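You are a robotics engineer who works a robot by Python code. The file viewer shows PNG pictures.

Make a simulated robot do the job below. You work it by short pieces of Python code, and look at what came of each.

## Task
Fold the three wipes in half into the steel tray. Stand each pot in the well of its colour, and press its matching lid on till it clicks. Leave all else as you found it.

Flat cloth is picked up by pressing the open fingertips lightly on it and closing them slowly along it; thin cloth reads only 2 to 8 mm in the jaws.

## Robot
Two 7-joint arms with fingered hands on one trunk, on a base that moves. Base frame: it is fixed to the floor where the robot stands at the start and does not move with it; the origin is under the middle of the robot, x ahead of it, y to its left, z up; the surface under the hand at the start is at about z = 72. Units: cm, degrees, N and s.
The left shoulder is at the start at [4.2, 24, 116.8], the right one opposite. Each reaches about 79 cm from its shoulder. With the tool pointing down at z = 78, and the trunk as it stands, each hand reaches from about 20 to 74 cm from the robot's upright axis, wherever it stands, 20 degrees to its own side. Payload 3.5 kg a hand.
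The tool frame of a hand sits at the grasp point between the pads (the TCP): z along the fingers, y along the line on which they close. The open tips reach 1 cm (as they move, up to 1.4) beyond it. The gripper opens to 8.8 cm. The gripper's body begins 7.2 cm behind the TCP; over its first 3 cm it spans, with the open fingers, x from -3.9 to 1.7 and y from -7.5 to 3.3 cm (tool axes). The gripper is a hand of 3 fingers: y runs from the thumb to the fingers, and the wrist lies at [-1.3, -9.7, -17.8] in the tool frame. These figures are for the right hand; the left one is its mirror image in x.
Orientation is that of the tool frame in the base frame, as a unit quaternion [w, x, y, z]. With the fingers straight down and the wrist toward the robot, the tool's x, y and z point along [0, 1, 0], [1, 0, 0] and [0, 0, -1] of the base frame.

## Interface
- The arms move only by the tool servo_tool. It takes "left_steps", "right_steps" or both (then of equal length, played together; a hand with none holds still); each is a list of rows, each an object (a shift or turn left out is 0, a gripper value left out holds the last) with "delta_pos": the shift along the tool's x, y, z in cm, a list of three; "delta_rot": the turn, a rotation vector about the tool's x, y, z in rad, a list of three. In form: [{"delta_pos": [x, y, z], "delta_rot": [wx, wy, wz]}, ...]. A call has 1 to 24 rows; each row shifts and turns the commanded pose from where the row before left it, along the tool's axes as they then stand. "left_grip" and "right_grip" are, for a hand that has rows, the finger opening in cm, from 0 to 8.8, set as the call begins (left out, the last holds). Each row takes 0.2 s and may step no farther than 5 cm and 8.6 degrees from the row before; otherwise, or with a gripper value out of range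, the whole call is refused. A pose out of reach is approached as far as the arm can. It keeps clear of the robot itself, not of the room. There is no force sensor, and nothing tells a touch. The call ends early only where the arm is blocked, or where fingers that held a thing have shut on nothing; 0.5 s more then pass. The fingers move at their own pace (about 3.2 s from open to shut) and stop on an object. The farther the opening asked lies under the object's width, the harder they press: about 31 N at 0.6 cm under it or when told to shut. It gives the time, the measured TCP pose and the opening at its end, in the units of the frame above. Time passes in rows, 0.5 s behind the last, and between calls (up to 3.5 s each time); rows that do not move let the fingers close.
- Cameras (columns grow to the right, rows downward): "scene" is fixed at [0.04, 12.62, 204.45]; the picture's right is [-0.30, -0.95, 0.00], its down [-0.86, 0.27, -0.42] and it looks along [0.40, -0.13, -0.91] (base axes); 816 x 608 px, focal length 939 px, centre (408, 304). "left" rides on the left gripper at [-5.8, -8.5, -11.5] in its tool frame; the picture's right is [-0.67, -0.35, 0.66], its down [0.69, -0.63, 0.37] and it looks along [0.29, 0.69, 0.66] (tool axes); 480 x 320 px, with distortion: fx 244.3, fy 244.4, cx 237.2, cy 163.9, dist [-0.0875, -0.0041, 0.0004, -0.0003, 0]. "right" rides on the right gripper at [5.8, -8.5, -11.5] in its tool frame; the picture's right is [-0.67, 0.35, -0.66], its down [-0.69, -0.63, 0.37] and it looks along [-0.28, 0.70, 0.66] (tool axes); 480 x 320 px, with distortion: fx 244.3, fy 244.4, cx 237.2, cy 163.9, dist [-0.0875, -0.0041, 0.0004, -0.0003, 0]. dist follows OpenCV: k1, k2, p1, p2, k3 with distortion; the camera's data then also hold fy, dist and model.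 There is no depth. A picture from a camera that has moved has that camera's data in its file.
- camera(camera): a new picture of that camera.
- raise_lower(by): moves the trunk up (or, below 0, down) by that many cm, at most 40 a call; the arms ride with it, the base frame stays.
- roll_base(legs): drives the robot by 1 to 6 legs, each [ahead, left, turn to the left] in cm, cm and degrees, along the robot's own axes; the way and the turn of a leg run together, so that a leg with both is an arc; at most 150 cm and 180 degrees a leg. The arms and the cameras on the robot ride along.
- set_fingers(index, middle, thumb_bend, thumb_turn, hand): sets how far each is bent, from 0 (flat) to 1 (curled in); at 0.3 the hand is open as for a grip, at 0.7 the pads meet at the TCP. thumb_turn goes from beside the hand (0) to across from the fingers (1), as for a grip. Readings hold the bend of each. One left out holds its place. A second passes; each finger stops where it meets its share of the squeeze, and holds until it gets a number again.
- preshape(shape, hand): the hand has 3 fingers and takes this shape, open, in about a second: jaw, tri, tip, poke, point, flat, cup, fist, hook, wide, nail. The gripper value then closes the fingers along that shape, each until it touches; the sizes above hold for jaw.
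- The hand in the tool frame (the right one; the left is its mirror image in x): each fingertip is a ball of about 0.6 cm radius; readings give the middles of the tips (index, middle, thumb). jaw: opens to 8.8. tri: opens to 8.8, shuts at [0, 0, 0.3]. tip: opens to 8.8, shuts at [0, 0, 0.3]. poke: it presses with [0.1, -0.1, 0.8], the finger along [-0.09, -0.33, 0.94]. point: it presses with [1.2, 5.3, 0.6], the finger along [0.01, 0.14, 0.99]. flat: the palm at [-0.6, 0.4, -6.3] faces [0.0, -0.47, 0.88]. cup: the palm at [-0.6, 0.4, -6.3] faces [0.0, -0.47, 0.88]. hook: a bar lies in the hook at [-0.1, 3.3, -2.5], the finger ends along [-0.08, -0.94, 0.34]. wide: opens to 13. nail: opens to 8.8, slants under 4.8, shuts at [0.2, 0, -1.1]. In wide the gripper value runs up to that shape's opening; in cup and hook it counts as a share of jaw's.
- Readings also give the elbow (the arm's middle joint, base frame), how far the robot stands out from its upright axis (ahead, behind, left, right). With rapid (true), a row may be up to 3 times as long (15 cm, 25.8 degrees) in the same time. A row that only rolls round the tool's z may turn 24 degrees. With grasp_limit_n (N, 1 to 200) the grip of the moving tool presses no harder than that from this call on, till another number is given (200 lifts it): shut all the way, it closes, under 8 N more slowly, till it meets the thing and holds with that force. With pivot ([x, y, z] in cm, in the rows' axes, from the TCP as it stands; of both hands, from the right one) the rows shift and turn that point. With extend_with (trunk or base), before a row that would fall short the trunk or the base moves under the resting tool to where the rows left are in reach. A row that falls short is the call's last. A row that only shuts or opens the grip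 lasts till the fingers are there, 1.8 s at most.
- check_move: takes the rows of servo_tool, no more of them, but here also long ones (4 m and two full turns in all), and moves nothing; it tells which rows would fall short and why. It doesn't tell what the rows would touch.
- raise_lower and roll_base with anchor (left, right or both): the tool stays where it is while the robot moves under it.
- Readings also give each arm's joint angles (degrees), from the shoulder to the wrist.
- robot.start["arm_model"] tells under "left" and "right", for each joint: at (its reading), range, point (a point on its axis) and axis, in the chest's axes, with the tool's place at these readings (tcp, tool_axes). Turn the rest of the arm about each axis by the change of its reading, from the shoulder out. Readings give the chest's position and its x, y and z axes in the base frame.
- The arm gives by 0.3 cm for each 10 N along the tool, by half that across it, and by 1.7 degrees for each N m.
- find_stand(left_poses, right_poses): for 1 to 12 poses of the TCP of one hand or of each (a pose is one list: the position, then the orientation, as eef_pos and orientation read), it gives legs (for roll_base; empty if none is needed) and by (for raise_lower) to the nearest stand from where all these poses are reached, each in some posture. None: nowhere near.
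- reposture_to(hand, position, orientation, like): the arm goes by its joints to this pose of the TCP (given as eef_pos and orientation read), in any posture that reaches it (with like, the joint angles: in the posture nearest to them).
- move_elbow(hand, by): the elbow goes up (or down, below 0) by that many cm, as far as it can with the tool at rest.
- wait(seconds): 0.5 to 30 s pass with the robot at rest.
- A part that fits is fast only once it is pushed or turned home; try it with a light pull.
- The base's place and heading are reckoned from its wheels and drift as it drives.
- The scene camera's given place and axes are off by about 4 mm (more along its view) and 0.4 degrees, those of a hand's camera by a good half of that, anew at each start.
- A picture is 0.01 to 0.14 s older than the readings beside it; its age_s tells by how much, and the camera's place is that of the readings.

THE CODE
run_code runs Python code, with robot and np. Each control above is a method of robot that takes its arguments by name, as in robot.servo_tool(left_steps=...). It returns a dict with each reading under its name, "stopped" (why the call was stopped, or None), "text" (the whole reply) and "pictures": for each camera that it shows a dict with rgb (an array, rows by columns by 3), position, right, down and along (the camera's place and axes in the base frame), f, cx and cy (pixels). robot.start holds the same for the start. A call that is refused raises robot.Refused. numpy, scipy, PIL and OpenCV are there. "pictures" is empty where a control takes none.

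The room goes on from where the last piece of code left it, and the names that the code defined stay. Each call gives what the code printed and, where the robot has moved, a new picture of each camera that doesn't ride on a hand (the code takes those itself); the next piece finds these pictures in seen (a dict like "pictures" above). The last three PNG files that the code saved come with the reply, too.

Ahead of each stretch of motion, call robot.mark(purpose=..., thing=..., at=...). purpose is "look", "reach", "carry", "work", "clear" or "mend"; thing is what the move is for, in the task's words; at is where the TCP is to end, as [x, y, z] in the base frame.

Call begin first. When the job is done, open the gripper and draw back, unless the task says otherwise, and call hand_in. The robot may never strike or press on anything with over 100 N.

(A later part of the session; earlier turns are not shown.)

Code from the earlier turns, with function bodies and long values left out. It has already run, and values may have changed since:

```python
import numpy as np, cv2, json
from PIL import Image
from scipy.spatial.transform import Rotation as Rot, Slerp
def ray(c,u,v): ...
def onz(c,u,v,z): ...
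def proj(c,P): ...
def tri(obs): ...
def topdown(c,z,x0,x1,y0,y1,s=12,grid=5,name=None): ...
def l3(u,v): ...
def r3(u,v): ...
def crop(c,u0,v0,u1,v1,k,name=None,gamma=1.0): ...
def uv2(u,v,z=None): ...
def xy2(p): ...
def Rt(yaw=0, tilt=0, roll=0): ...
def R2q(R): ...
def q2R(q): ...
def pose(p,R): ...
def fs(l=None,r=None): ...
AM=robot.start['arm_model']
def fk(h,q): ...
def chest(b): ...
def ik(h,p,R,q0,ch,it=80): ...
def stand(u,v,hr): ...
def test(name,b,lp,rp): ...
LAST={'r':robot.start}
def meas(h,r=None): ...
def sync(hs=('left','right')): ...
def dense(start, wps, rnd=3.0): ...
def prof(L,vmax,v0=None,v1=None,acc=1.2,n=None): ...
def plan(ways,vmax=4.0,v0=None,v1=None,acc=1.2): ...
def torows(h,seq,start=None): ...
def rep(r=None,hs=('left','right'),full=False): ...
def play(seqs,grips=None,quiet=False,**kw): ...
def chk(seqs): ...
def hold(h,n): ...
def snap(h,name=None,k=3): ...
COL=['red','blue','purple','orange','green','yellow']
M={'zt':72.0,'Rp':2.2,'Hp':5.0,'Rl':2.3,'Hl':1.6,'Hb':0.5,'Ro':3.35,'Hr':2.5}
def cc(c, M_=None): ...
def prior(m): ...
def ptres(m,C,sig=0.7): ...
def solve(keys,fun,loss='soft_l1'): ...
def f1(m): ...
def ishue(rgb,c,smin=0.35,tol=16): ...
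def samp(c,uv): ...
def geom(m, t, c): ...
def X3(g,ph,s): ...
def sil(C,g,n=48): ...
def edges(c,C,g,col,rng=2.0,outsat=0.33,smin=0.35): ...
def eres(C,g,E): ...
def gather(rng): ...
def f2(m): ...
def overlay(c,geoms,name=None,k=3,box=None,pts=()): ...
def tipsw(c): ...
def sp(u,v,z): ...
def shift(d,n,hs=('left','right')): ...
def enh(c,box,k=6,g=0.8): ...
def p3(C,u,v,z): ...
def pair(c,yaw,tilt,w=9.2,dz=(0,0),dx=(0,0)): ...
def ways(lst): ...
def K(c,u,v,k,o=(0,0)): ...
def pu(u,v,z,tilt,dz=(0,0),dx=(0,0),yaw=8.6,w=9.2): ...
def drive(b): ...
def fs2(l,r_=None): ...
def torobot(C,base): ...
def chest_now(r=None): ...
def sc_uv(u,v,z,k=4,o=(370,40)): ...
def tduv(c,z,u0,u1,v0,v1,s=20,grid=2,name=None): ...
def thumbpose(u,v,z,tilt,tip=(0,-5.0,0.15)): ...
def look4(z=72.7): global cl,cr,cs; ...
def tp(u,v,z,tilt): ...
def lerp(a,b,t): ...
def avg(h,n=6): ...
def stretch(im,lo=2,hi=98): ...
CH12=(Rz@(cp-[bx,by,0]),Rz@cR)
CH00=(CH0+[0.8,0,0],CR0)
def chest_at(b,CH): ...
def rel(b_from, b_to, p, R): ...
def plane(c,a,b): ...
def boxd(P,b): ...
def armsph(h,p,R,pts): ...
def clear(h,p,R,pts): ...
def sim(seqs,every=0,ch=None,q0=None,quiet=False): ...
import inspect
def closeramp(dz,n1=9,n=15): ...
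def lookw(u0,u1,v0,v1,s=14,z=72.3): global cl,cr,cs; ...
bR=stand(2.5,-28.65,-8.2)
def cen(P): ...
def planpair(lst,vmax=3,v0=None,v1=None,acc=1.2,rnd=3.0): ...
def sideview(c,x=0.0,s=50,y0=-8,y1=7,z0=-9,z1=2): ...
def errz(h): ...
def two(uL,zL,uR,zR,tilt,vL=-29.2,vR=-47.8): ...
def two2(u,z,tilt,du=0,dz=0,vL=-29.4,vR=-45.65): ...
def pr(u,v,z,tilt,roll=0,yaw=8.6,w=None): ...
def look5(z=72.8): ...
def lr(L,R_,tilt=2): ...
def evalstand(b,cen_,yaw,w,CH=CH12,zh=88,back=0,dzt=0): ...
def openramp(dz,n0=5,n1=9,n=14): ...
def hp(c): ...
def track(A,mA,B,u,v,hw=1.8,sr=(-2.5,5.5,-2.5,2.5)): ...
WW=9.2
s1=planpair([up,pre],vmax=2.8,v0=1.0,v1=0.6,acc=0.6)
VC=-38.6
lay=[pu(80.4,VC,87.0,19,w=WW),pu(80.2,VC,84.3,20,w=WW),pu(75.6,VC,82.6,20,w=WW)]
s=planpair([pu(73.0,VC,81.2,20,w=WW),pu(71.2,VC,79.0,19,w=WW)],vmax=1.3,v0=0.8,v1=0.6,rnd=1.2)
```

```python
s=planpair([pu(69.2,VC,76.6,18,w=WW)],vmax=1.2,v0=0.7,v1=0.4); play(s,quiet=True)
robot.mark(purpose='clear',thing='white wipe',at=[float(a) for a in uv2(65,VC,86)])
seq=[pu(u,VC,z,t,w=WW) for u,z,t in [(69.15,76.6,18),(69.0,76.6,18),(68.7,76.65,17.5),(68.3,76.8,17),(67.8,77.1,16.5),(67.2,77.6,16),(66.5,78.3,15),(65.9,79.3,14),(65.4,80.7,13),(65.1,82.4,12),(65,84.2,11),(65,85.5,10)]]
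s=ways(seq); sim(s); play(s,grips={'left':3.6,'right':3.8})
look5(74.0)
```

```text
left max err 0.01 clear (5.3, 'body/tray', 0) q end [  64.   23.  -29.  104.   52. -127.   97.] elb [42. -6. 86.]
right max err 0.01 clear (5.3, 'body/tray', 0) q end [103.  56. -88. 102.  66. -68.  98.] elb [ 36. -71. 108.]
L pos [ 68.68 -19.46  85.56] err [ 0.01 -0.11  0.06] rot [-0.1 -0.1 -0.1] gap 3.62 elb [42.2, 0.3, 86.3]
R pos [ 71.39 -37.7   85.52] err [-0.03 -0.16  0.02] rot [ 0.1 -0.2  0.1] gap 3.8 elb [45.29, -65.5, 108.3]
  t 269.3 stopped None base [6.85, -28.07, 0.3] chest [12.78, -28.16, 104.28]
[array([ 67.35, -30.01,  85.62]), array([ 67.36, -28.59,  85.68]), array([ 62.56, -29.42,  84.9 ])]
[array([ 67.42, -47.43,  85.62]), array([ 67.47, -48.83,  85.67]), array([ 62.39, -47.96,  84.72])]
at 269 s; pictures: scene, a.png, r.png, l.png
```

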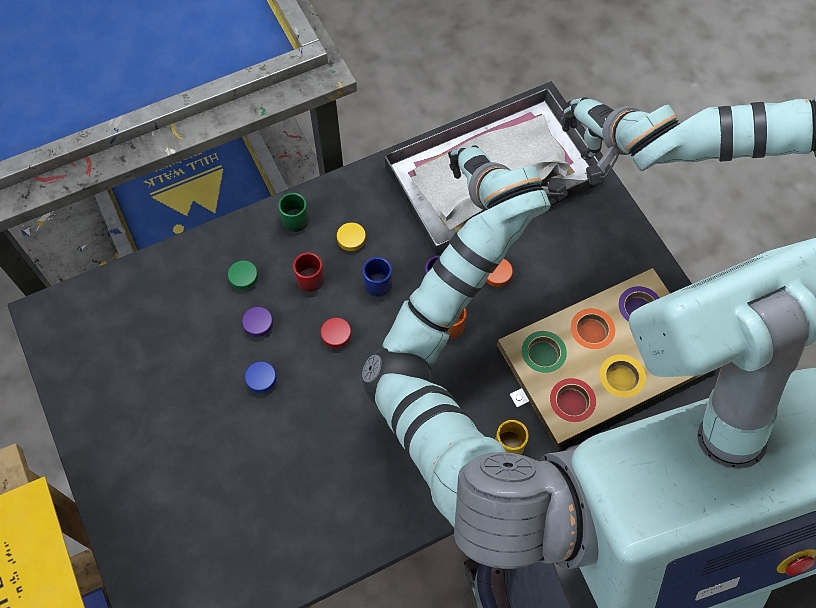

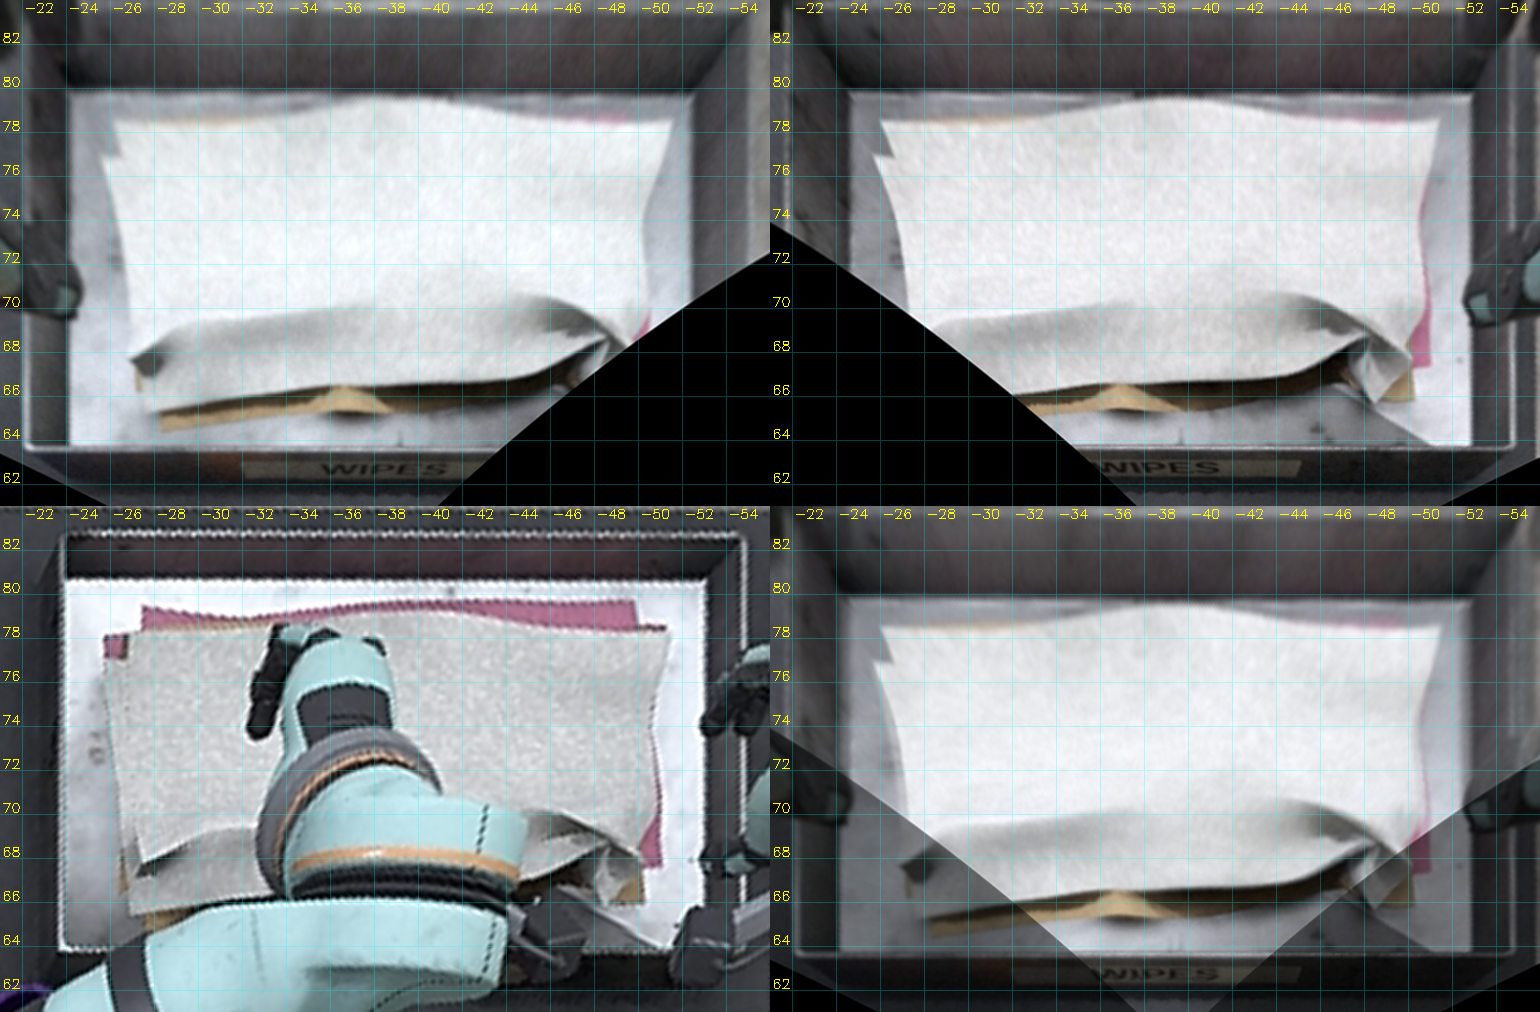

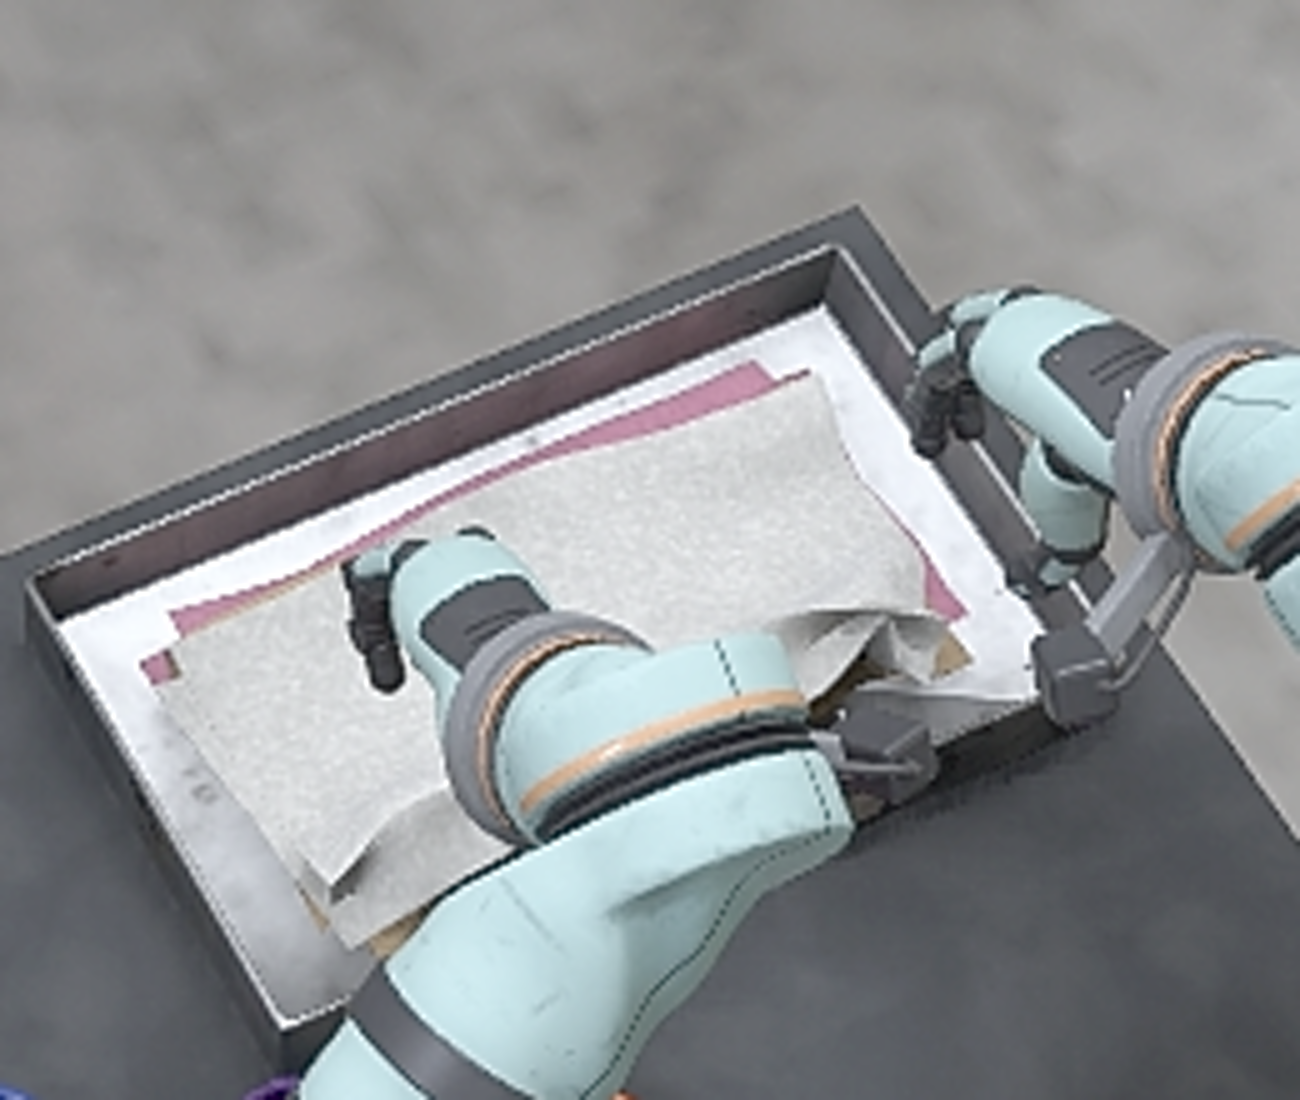

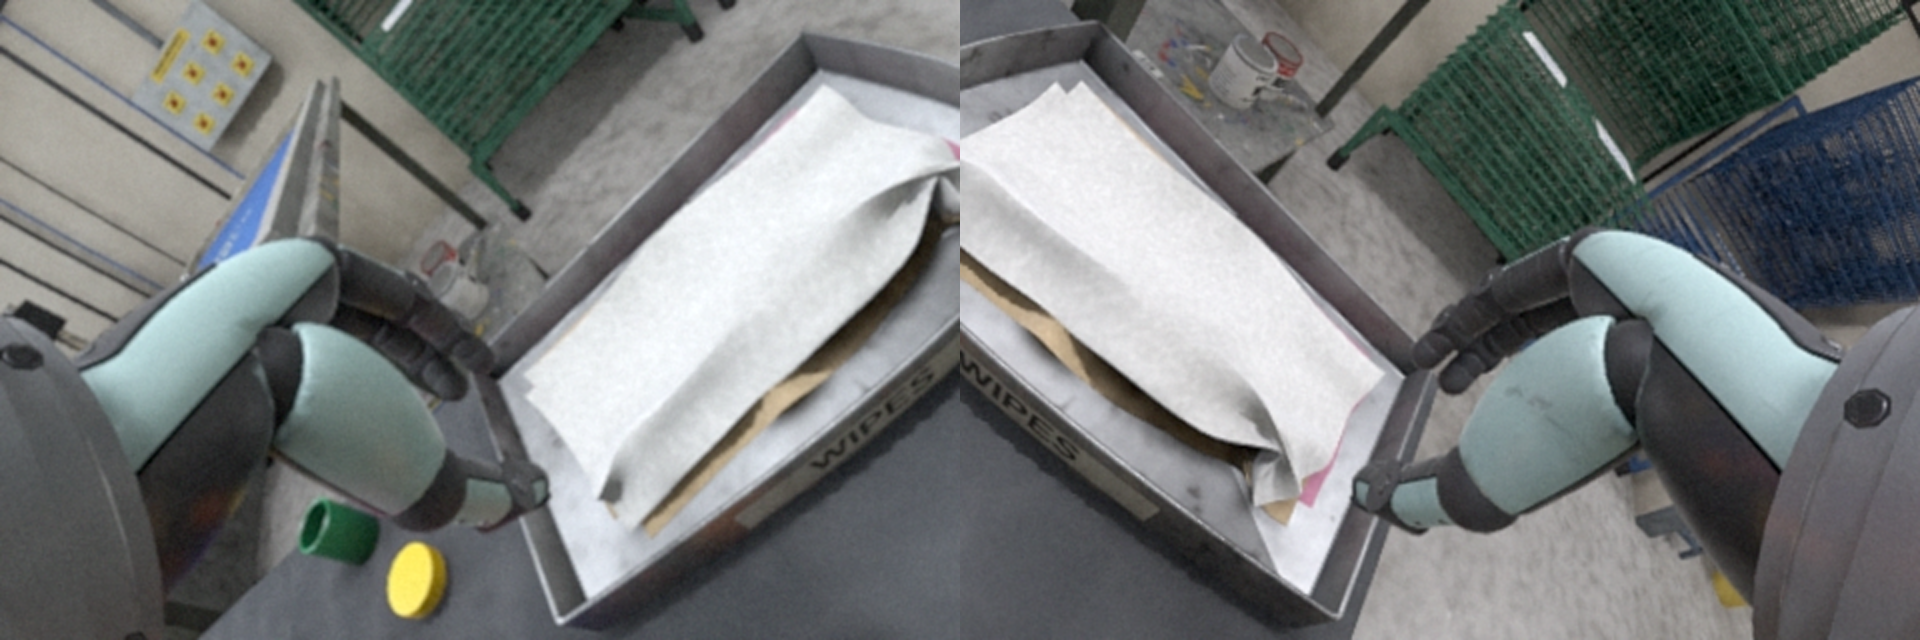

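```python
a=avg('left',8); b=avg('right',8); ca=avg('scene',10)
Image.fromarray(np.hstack([crop(a,400,50,480,140,9,gamma=1.6),crop(b,110,175,200,265,9,gamma=1.6)])).save('c.png')
Image.fromarray(np.vstack([np.hstack([tduv(c,z,63,73,-53,-41,s=36) for c in (a,b,ca)]) for z in (74,75,76)])).save('a.png')
```

```text
at 269 s; pictures: c.png, a.png
```

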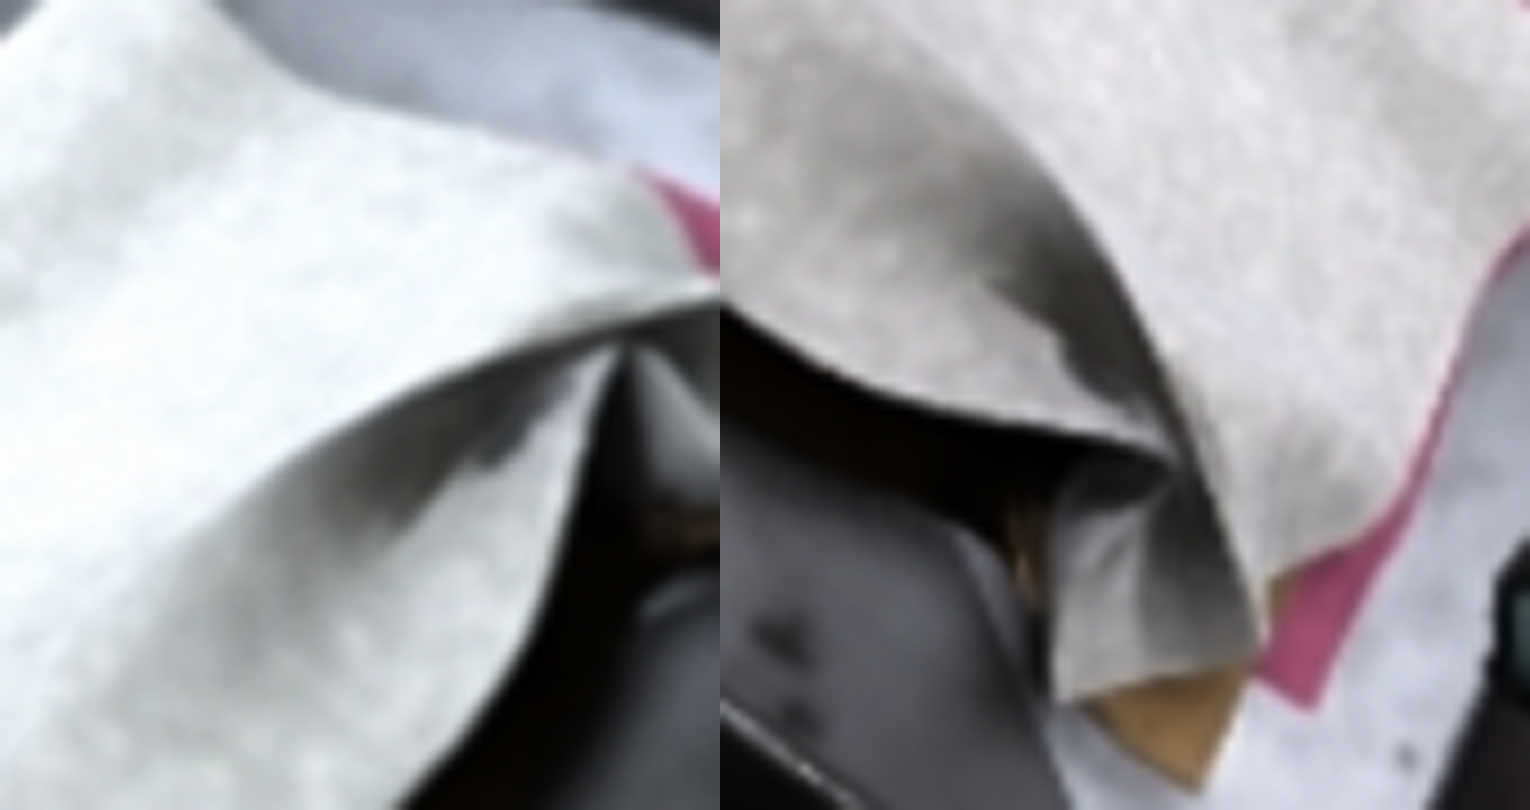

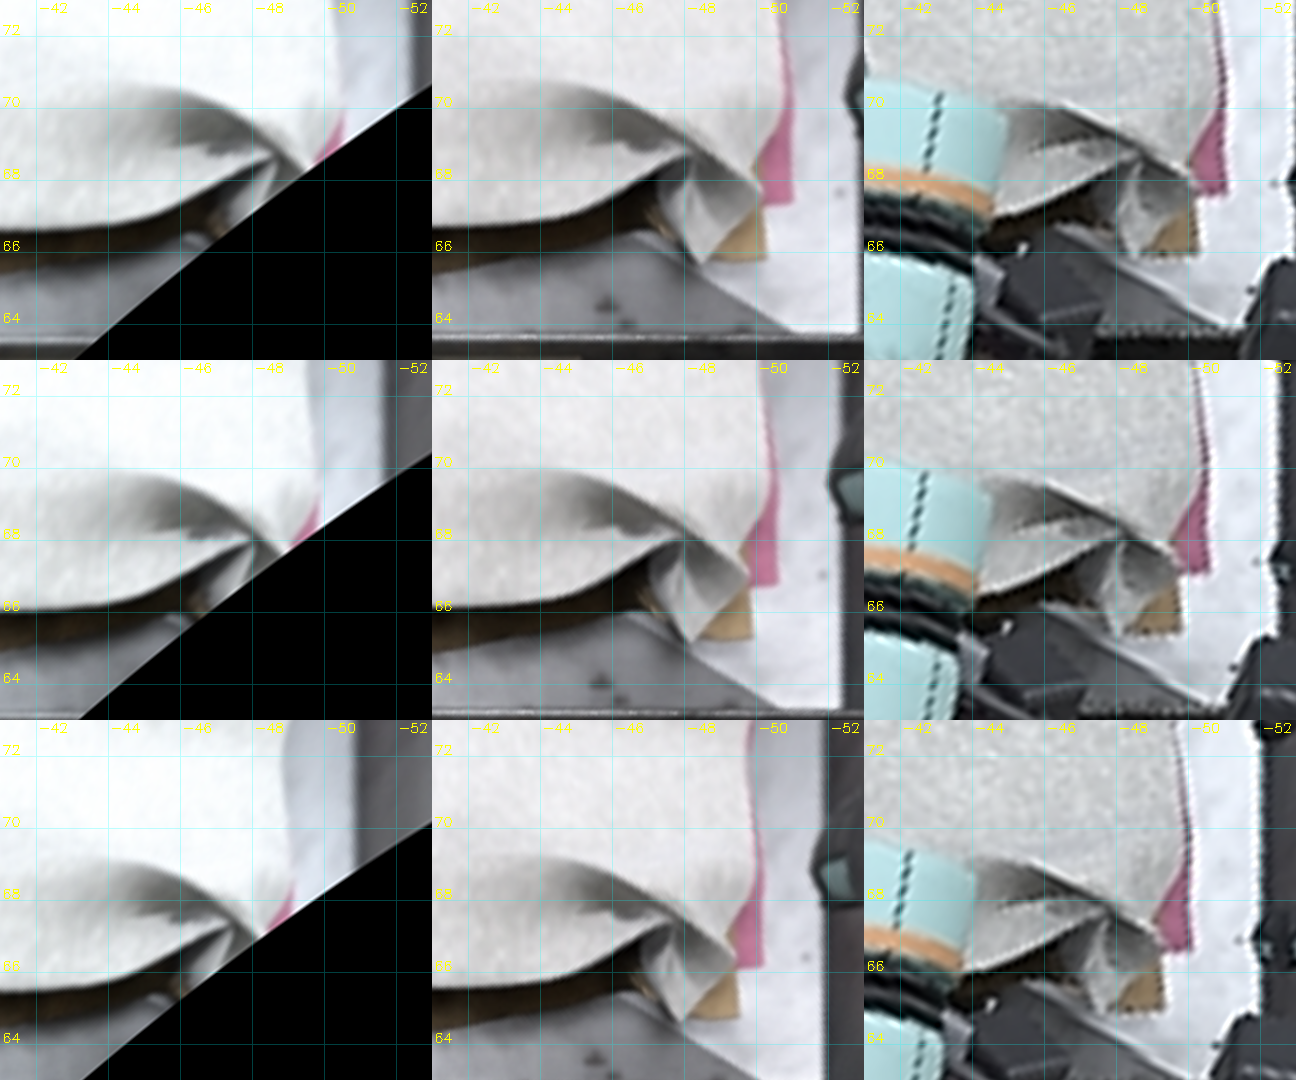

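```python
COLS=['red','blue','purple','orange','green','yellow']
UV={t+c:xy2([M[t+c+'x'],M[t+c+'y']]) for t in ('pot','lid','well') for c in COLS}
print({k:v.round(1).tolist() for k,v in UV.items()})
def CHt(d):
    t=-d/12; p=CH00[0]*(1-t)+CH12[0]*t
    a=np.degrees(np.arcsin(CH00[1][0,2]))*(1-t)+np.degrees(np.arcsin(CH12[1][0,2]))*t
    return p,Rot.from_euler('y',a,degrees=True).as_matrix()
def shoulder(h,ch): return ch[0]+ch[1]@np.array(AM[h]['point'][1])
def radial(h,ch,p,off=0):
    s=shoulder(h,ch); return np.degrees(np.arctan2(p[1]-s[1],p[0]-s[0]))+off
qL=LAST['r']['left_joint angles']
def evalall(b,d,off=-10,verbose=False):
    ch=chest_at(b,CHt(d)); out=[]
    for k,uv in UV.items():
        p=uv2(uv[0],uv[1],{'p':75.8,'l':73.5,'w':76.2}[k[0]]); yw=radial('left',ch,p,off)
        q,e,pts=ik('left',p,Rt(yw,0),[60,30,-35,80,55,-95,50],ch)
        lo,hi=np.array(AM['left']['range']).T; mg=np.minimum(q-lo,hi-q).min(); c=clear('left',p,Rt(yw,0),pts)
        out.append((k,e,q[3],mg,c))
        if verbose: print(k,round(yw-b[2]),round(e,1),q.round(0),xy2(pts[3]).round(0),c)
    return out
for d in (-8,-4,0):
 for v in (-30,-24,-18):
  for hr in (-35,-25,-15,-5):
    o=evalall(stand(2.5,v,hr),d)
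    if max(a[1] for a in o)<0.3: print(d,v,hr,'elbow %d..%d'%(min(a[2] for a in o),max(a[2] for a in o)),'margin %.0f'%min(a[3] for a in o),min((a[4],a[0]) for a in o))
```

```text
{'potred': [68.1, -3.6], 'potblue': [62.6, -12.8], 'potpurple': [58.6, -21.5], 'potorange': [51.3, -19.7], 'potgreen': [79.0, -5.8], 'potyellow': [30.7, -18.6], 'lidred': [57.6, -3.3], 'lidblue': [56.1, 9.7], 'lidpurple': [64.6, 6.6], 'lidorange': [55.8, -30.3], 'lidgreen': [73.1, 5.6], 'lidyellow': [71.7, -12.4], 'wellred': [32.0, -29.8], 'wellblue': [31.9, -46.7], 'wellpurple': [40.4, -46.8], 'wellorange': [40.5, -38.3], 'wellgreen': [40.5, -29.8], 'wellyellow': [32.0, -38.3]}
-8 -18 -5 elbow 35..142 margin 2 ((3.8, 'body/potpurple'), 'lidorange')
-4 -24 -15 elbow 44..144 margin 0 ((3.8, 'body/potblue'), 'lidyellow')
-4 -18 -25 elbow 60..144 margin 0 ((3.8, 'body/potpurple'), 'lidorange')
-4 -18 -15 elbow 41..139 margin 4 ((3.8, 'body/potpurple'), 'lidorange')
0 -30 -35 elbow 55..142 margin 2 ((3.6, 'body/potblue'), 'lidyellow')
0 -30 -25 elbow 42..141 margin 2 ((3.7, 'body/potblue'), 'lidyellow')
0 -24 -35 elbow 58..141 margin 2 ((3.7, 'body/potblue'), 'lidyellow')
0 -24 -25 elbow 43..139 margin 5 ((3.8, 'body/potblue'), 'lidyellow')
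0 -18 -35 elbow 58..138 margin 5 ((3.8, 'body/potpurple'), 'lidorange')
0 -18 -25 elbow 41..135 margin 9 ((3.8, 'body/potpurple'), 'lidorange')
at 269 s; pictures: none, as the robot has not moved
```

```python
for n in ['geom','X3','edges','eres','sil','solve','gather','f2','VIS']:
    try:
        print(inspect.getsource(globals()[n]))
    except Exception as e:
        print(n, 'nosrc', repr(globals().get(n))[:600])
print(COL)
for u in (0.5,):
 for d in (0,3):
  for v in (-18,-14,-10):
   for hr in (-38,-32,-26,-20):
    o=evalall(stand(u,v,hr),d,off=0)
    if max(a[1] for a in o)<0.3: print(u,d,v,hr,'elbow %d..%d'%(min(a[2] for a in o),max(a[2] for a in o)),'margin %.0f'%min(a[3] for a in o),min((a[4],a[0]) for a in o))
```

```text
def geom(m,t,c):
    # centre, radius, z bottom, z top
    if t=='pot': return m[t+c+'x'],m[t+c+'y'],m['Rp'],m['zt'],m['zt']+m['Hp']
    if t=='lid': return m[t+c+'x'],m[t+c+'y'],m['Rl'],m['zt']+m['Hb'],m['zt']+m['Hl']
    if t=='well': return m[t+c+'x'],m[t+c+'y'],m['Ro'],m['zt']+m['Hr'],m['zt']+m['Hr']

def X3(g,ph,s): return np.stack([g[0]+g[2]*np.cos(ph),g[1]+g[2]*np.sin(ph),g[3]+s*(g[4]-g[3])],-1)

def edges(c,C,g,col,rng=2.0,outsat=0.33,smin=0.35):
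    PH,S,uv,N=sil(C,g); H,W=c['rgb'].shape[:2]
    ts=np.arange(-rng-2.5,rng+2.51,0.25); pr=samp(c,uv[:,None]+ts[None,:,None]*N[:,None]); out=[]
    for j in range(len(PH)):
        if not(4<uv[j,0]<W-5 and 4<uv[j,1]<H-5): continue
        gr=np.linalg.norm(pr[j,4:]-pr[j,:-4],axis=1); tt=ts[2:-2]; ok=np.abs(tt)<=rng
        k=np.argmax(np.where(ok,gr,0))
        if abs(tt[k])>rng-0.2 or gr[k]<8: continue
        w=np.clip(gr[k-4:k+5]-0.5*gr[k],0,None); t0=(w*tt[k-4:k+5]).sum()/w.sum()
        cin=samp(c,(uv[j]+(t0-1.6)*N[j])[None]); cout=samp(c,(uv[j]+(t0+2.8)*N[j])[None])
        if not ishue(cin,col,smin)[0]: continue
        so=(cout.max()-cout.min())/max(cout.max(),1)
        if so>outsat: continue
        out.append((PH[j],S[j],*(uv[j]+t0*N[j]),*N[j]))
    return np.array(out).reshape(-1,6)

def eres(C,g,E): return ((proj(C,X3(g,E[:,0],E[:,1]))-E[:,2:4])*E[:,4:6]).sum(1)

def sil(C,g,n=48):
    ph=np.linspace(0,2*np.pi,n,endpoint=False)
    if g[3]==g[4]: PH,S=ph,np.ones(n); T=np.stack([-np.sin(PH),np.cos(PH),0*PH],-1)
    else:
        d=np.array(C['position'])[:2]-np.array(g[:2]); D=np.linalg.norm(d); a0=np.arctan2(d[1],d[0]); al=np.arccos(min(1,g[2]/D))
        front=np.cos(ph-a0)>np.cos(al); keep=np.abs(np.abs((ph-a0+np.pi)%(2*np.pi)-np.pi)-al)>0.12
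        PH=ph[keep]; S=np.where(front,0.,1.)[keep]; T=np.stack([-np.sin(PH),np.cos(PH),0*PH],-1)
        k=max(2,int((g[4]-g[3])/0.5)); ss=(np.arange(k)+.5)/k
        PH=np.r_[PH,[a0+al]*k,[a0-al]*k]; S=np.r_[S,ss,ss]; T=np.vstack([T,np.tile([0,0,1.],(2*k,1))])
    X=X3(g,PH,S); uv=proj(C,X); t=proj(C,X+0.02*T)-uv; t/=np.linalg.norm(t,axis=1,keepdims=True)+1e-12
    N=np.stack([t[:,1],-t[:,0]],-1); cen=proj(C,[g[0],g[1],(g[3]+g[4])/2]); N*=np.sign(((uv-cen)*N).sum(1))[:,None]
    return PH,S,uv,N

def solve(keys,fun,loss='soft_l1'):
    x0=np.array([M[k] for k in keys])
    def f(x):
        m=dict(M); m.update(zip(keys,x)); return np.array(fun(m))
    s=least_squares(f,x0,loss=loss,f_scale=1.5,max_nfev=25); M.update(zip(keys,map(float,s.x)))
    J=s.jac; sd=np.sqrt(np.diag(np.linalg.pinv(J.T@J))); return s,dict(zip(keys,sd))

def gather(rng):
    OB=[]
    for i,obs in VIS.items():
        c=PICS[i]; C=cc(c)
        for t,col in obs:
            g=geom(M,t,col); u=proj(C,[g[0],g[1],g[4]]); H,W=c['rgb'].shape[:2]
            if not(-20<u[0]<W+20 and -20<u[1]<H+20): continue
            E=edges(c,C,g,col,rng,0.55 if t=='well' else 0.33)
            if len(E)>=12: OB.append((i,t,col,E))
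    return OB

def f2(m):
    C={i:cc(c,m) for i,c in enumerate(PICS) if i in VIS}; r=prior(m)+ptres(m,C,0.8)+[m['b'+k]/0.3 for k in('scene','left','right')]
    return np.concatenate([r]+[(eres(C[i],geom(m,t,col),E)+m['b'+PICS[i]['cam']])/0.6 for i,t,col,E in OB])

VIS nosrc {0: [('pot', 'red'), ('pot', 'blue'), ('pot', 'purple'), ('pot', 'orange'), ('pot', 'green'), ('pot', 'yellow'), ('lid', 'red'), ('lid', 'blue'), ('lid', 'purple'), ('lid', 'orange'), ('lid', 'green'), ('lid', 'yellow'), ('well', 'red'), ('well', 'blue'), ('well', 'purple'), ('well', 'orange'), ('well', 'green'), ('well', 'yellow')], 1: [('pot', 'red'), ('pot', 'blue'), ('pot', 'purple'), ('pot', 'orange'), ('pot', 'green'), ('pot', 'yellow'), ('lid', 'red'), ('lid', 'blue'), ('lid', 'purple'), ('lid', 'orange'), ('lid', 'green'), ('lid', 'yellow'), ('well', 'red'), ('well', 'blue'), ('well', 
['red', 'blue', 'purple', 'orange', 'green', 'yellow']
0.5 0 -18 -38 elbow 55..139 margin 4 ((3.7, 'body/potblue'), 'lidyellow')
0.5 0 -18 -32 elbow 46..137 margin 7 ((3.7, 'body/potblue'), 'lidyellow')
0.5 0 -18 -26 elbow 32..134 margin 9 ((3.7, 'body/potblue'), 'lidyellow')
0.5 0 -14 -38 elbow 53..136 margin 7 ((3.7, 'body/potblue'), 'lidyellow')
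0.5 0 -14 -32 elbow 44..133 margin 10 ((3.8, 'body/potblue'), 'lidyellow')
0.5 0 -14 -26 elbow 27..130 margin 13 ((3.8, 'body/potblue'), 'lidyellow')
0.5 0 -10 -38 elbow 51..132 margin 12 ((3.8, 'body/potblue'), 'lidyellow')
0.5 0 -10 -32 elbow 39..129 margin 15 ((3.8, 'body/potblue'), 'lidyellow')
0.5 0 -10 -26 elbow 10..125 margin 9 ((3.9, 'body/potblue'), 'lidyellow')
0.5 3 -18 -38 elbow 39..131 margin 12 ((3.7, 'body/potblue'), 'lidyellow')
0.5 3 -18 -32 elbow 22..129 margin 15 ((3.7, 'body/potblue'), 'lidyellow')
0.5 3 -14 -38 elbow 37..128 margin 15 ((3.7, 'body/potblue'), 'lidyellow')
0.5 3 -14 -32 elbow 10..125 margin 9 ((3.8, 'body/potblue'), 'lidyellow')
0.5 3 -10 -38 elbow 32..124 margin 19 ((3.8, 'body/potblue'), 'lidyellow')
at 269 s; pictures: none, as the robot has not moved
```

```python
print(robot.start['right_eef_pos'],robot.start['right_orientation'],robot.start['right_joint angles'],robot.start['left_eef_pos'],robot.start['left_joint angles'])
bP=stand(1.0,-15,-30)
robot.mark(purpose='reach',thing='purple pot',at=[M['potpurplex'],M['potpurpley'],75.8])
r=robot.raise_lower(by=12); LAST['r']=r; sync(); rep(r); print(r['trunk travel left (down, up)'])
drive(bP); rep(full=True)
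cl=snap('left','l.png',2); cr=snap('right','r.png',2)
```

```text
[48.67, -18.57, 95.82] [0.0, 0.707, 0.707, -0.001] [35.7, -12.6, 11.5, 121.9, 37.8, -139.3, 43.8] [33.77, 22.32, 85.37] [-5.5, 10.4, -7.1, 143.6, 40.7, -114.8, 49.5]
L pos [ 68.76 -19.49  97.42] err [0. 0. 0.] rot [0. 0. 0.] gap 3.62 elb [34.6, -9.5, 97.0]
R pos [ 71.49 -37.75  97.35] err [0. 0. 0.] rot [0. 0. 0.] gap 3.8 elb [40.9, -63.4, 112.6]
  t 271.3 stopped None base [6.84, -28.07, 0.3] chest [7.88, -28.22, 117.19]
[-24.8, 20.6]
leg [-6.03, 12.58, -21.7] aim [  3.23 -14.68 -21.4 ] took 2.1
L pos [ 63.93 -29.6   97.53] err [0. 0. 0.] rot [0. 0. 0.] gap 3.62 elb [35.9, -7.8, 96.99]
R pos [ 59.72 -47.57  97.52] err [0. 0. 0.] rot [0. 0. 0.] gap 3.8 elb [21.9, -60.2, 112.6]
  t 273.4 stopped None base [3.04, -15.33, -21.3] chest [4.13, -15.26, 117.2]
L pos [ 63.93 -29.6   97.53] err [0. 0. 0.] rot [0. 0. 0.] gap 3.62 elb [35.9, -7.8, 96.99] q [51.4, -2.3, -7.6, 89.7, 19.9, -109.3, 61.7] tips [[-0.5, 2.33, 0.35], [0.92, 2.35, 0.29], [0.09, -2.52, 0.22]] bend [0.53, 0.54, 0.54, 1.0]
R pos [ 59.72 -47.57  97.52] err [0. 0. 0.] rot [0. 0. 0.] gap 3.8 elb [21.9, -60.2, 112.6] q [75.6, 42.6, -61.3, 86.8, 61.8, -74.7, 77.8] tips [[0.52, 2.45, 0.34], [-0.88, 2.5, 0.3], [0.0, -2.66, 0.33]] bend [0.52, 0.52, 0.53, 1.0]
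  t 273.4 stopped None base [3.04, -15.33, -21.3] chest [4.13, -15.26, 117.2]
at 273 s; pictures: scene, l.png, r.png
```

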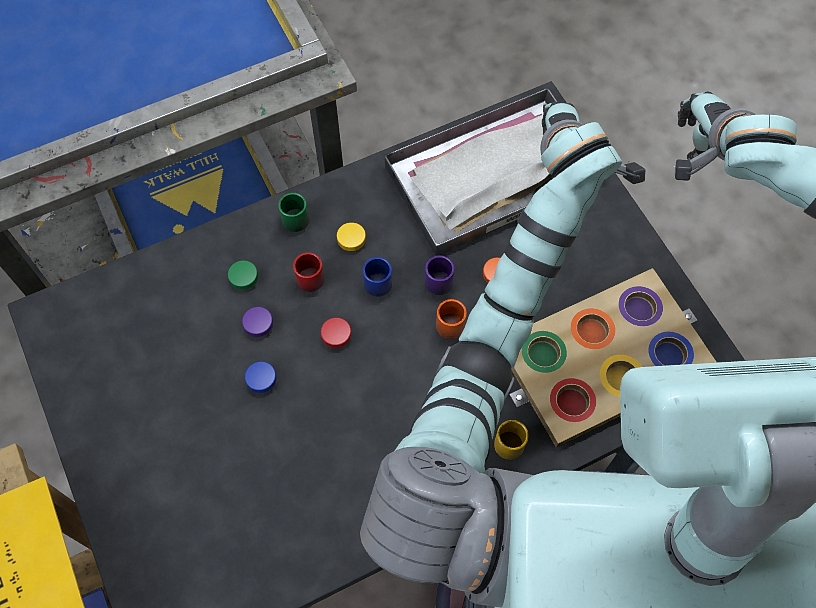

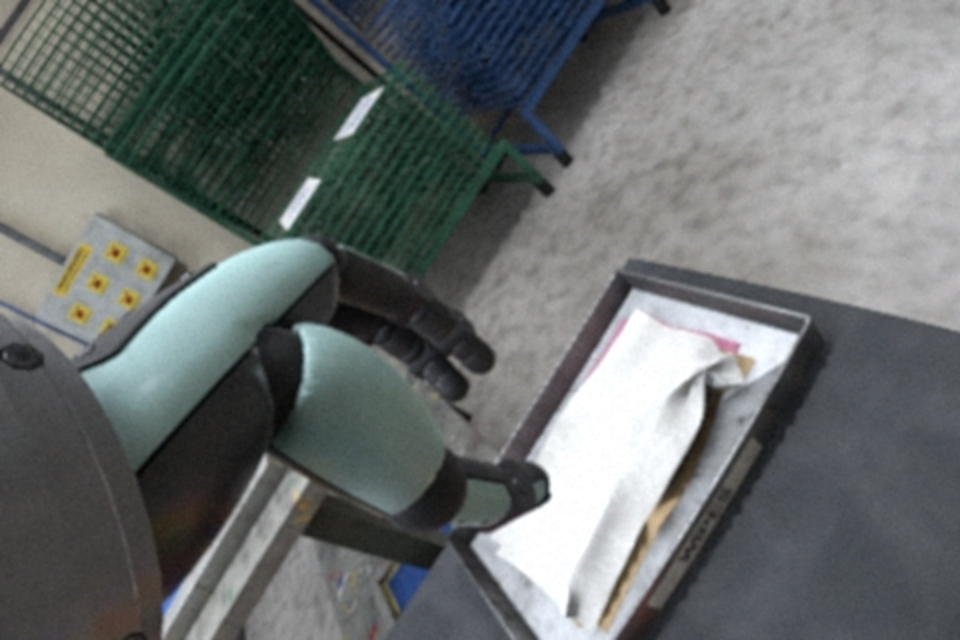

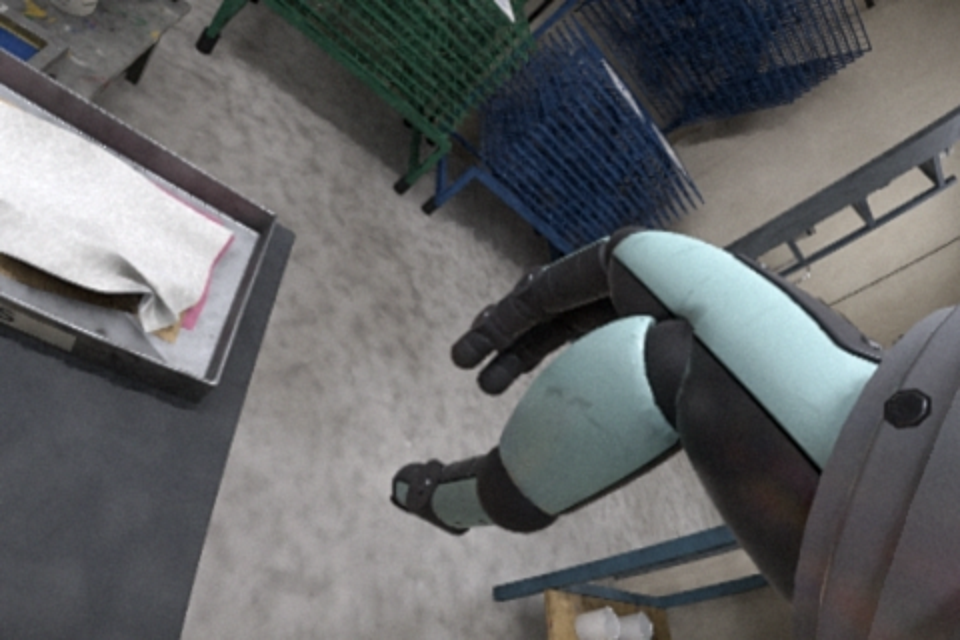

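```python
import inspect
cs0=avg('scene',4); Image.fromarray(cs0['rgb']).resize((1632,1216),Image.BICUBIC).save('s.png')
cl0=avg('left',4); overlay(cl0,[geom(M,t,c) for t in('pot','lid','well') for c in COLS],'l.png')
cr0=avg('right',4); overlay(cr0,[geom(M,t,c) for t in('pot','lid','well') for c in COLS],'r.png')
```

```text
at 273 s; pictures: s.png, l.png, r.png
```

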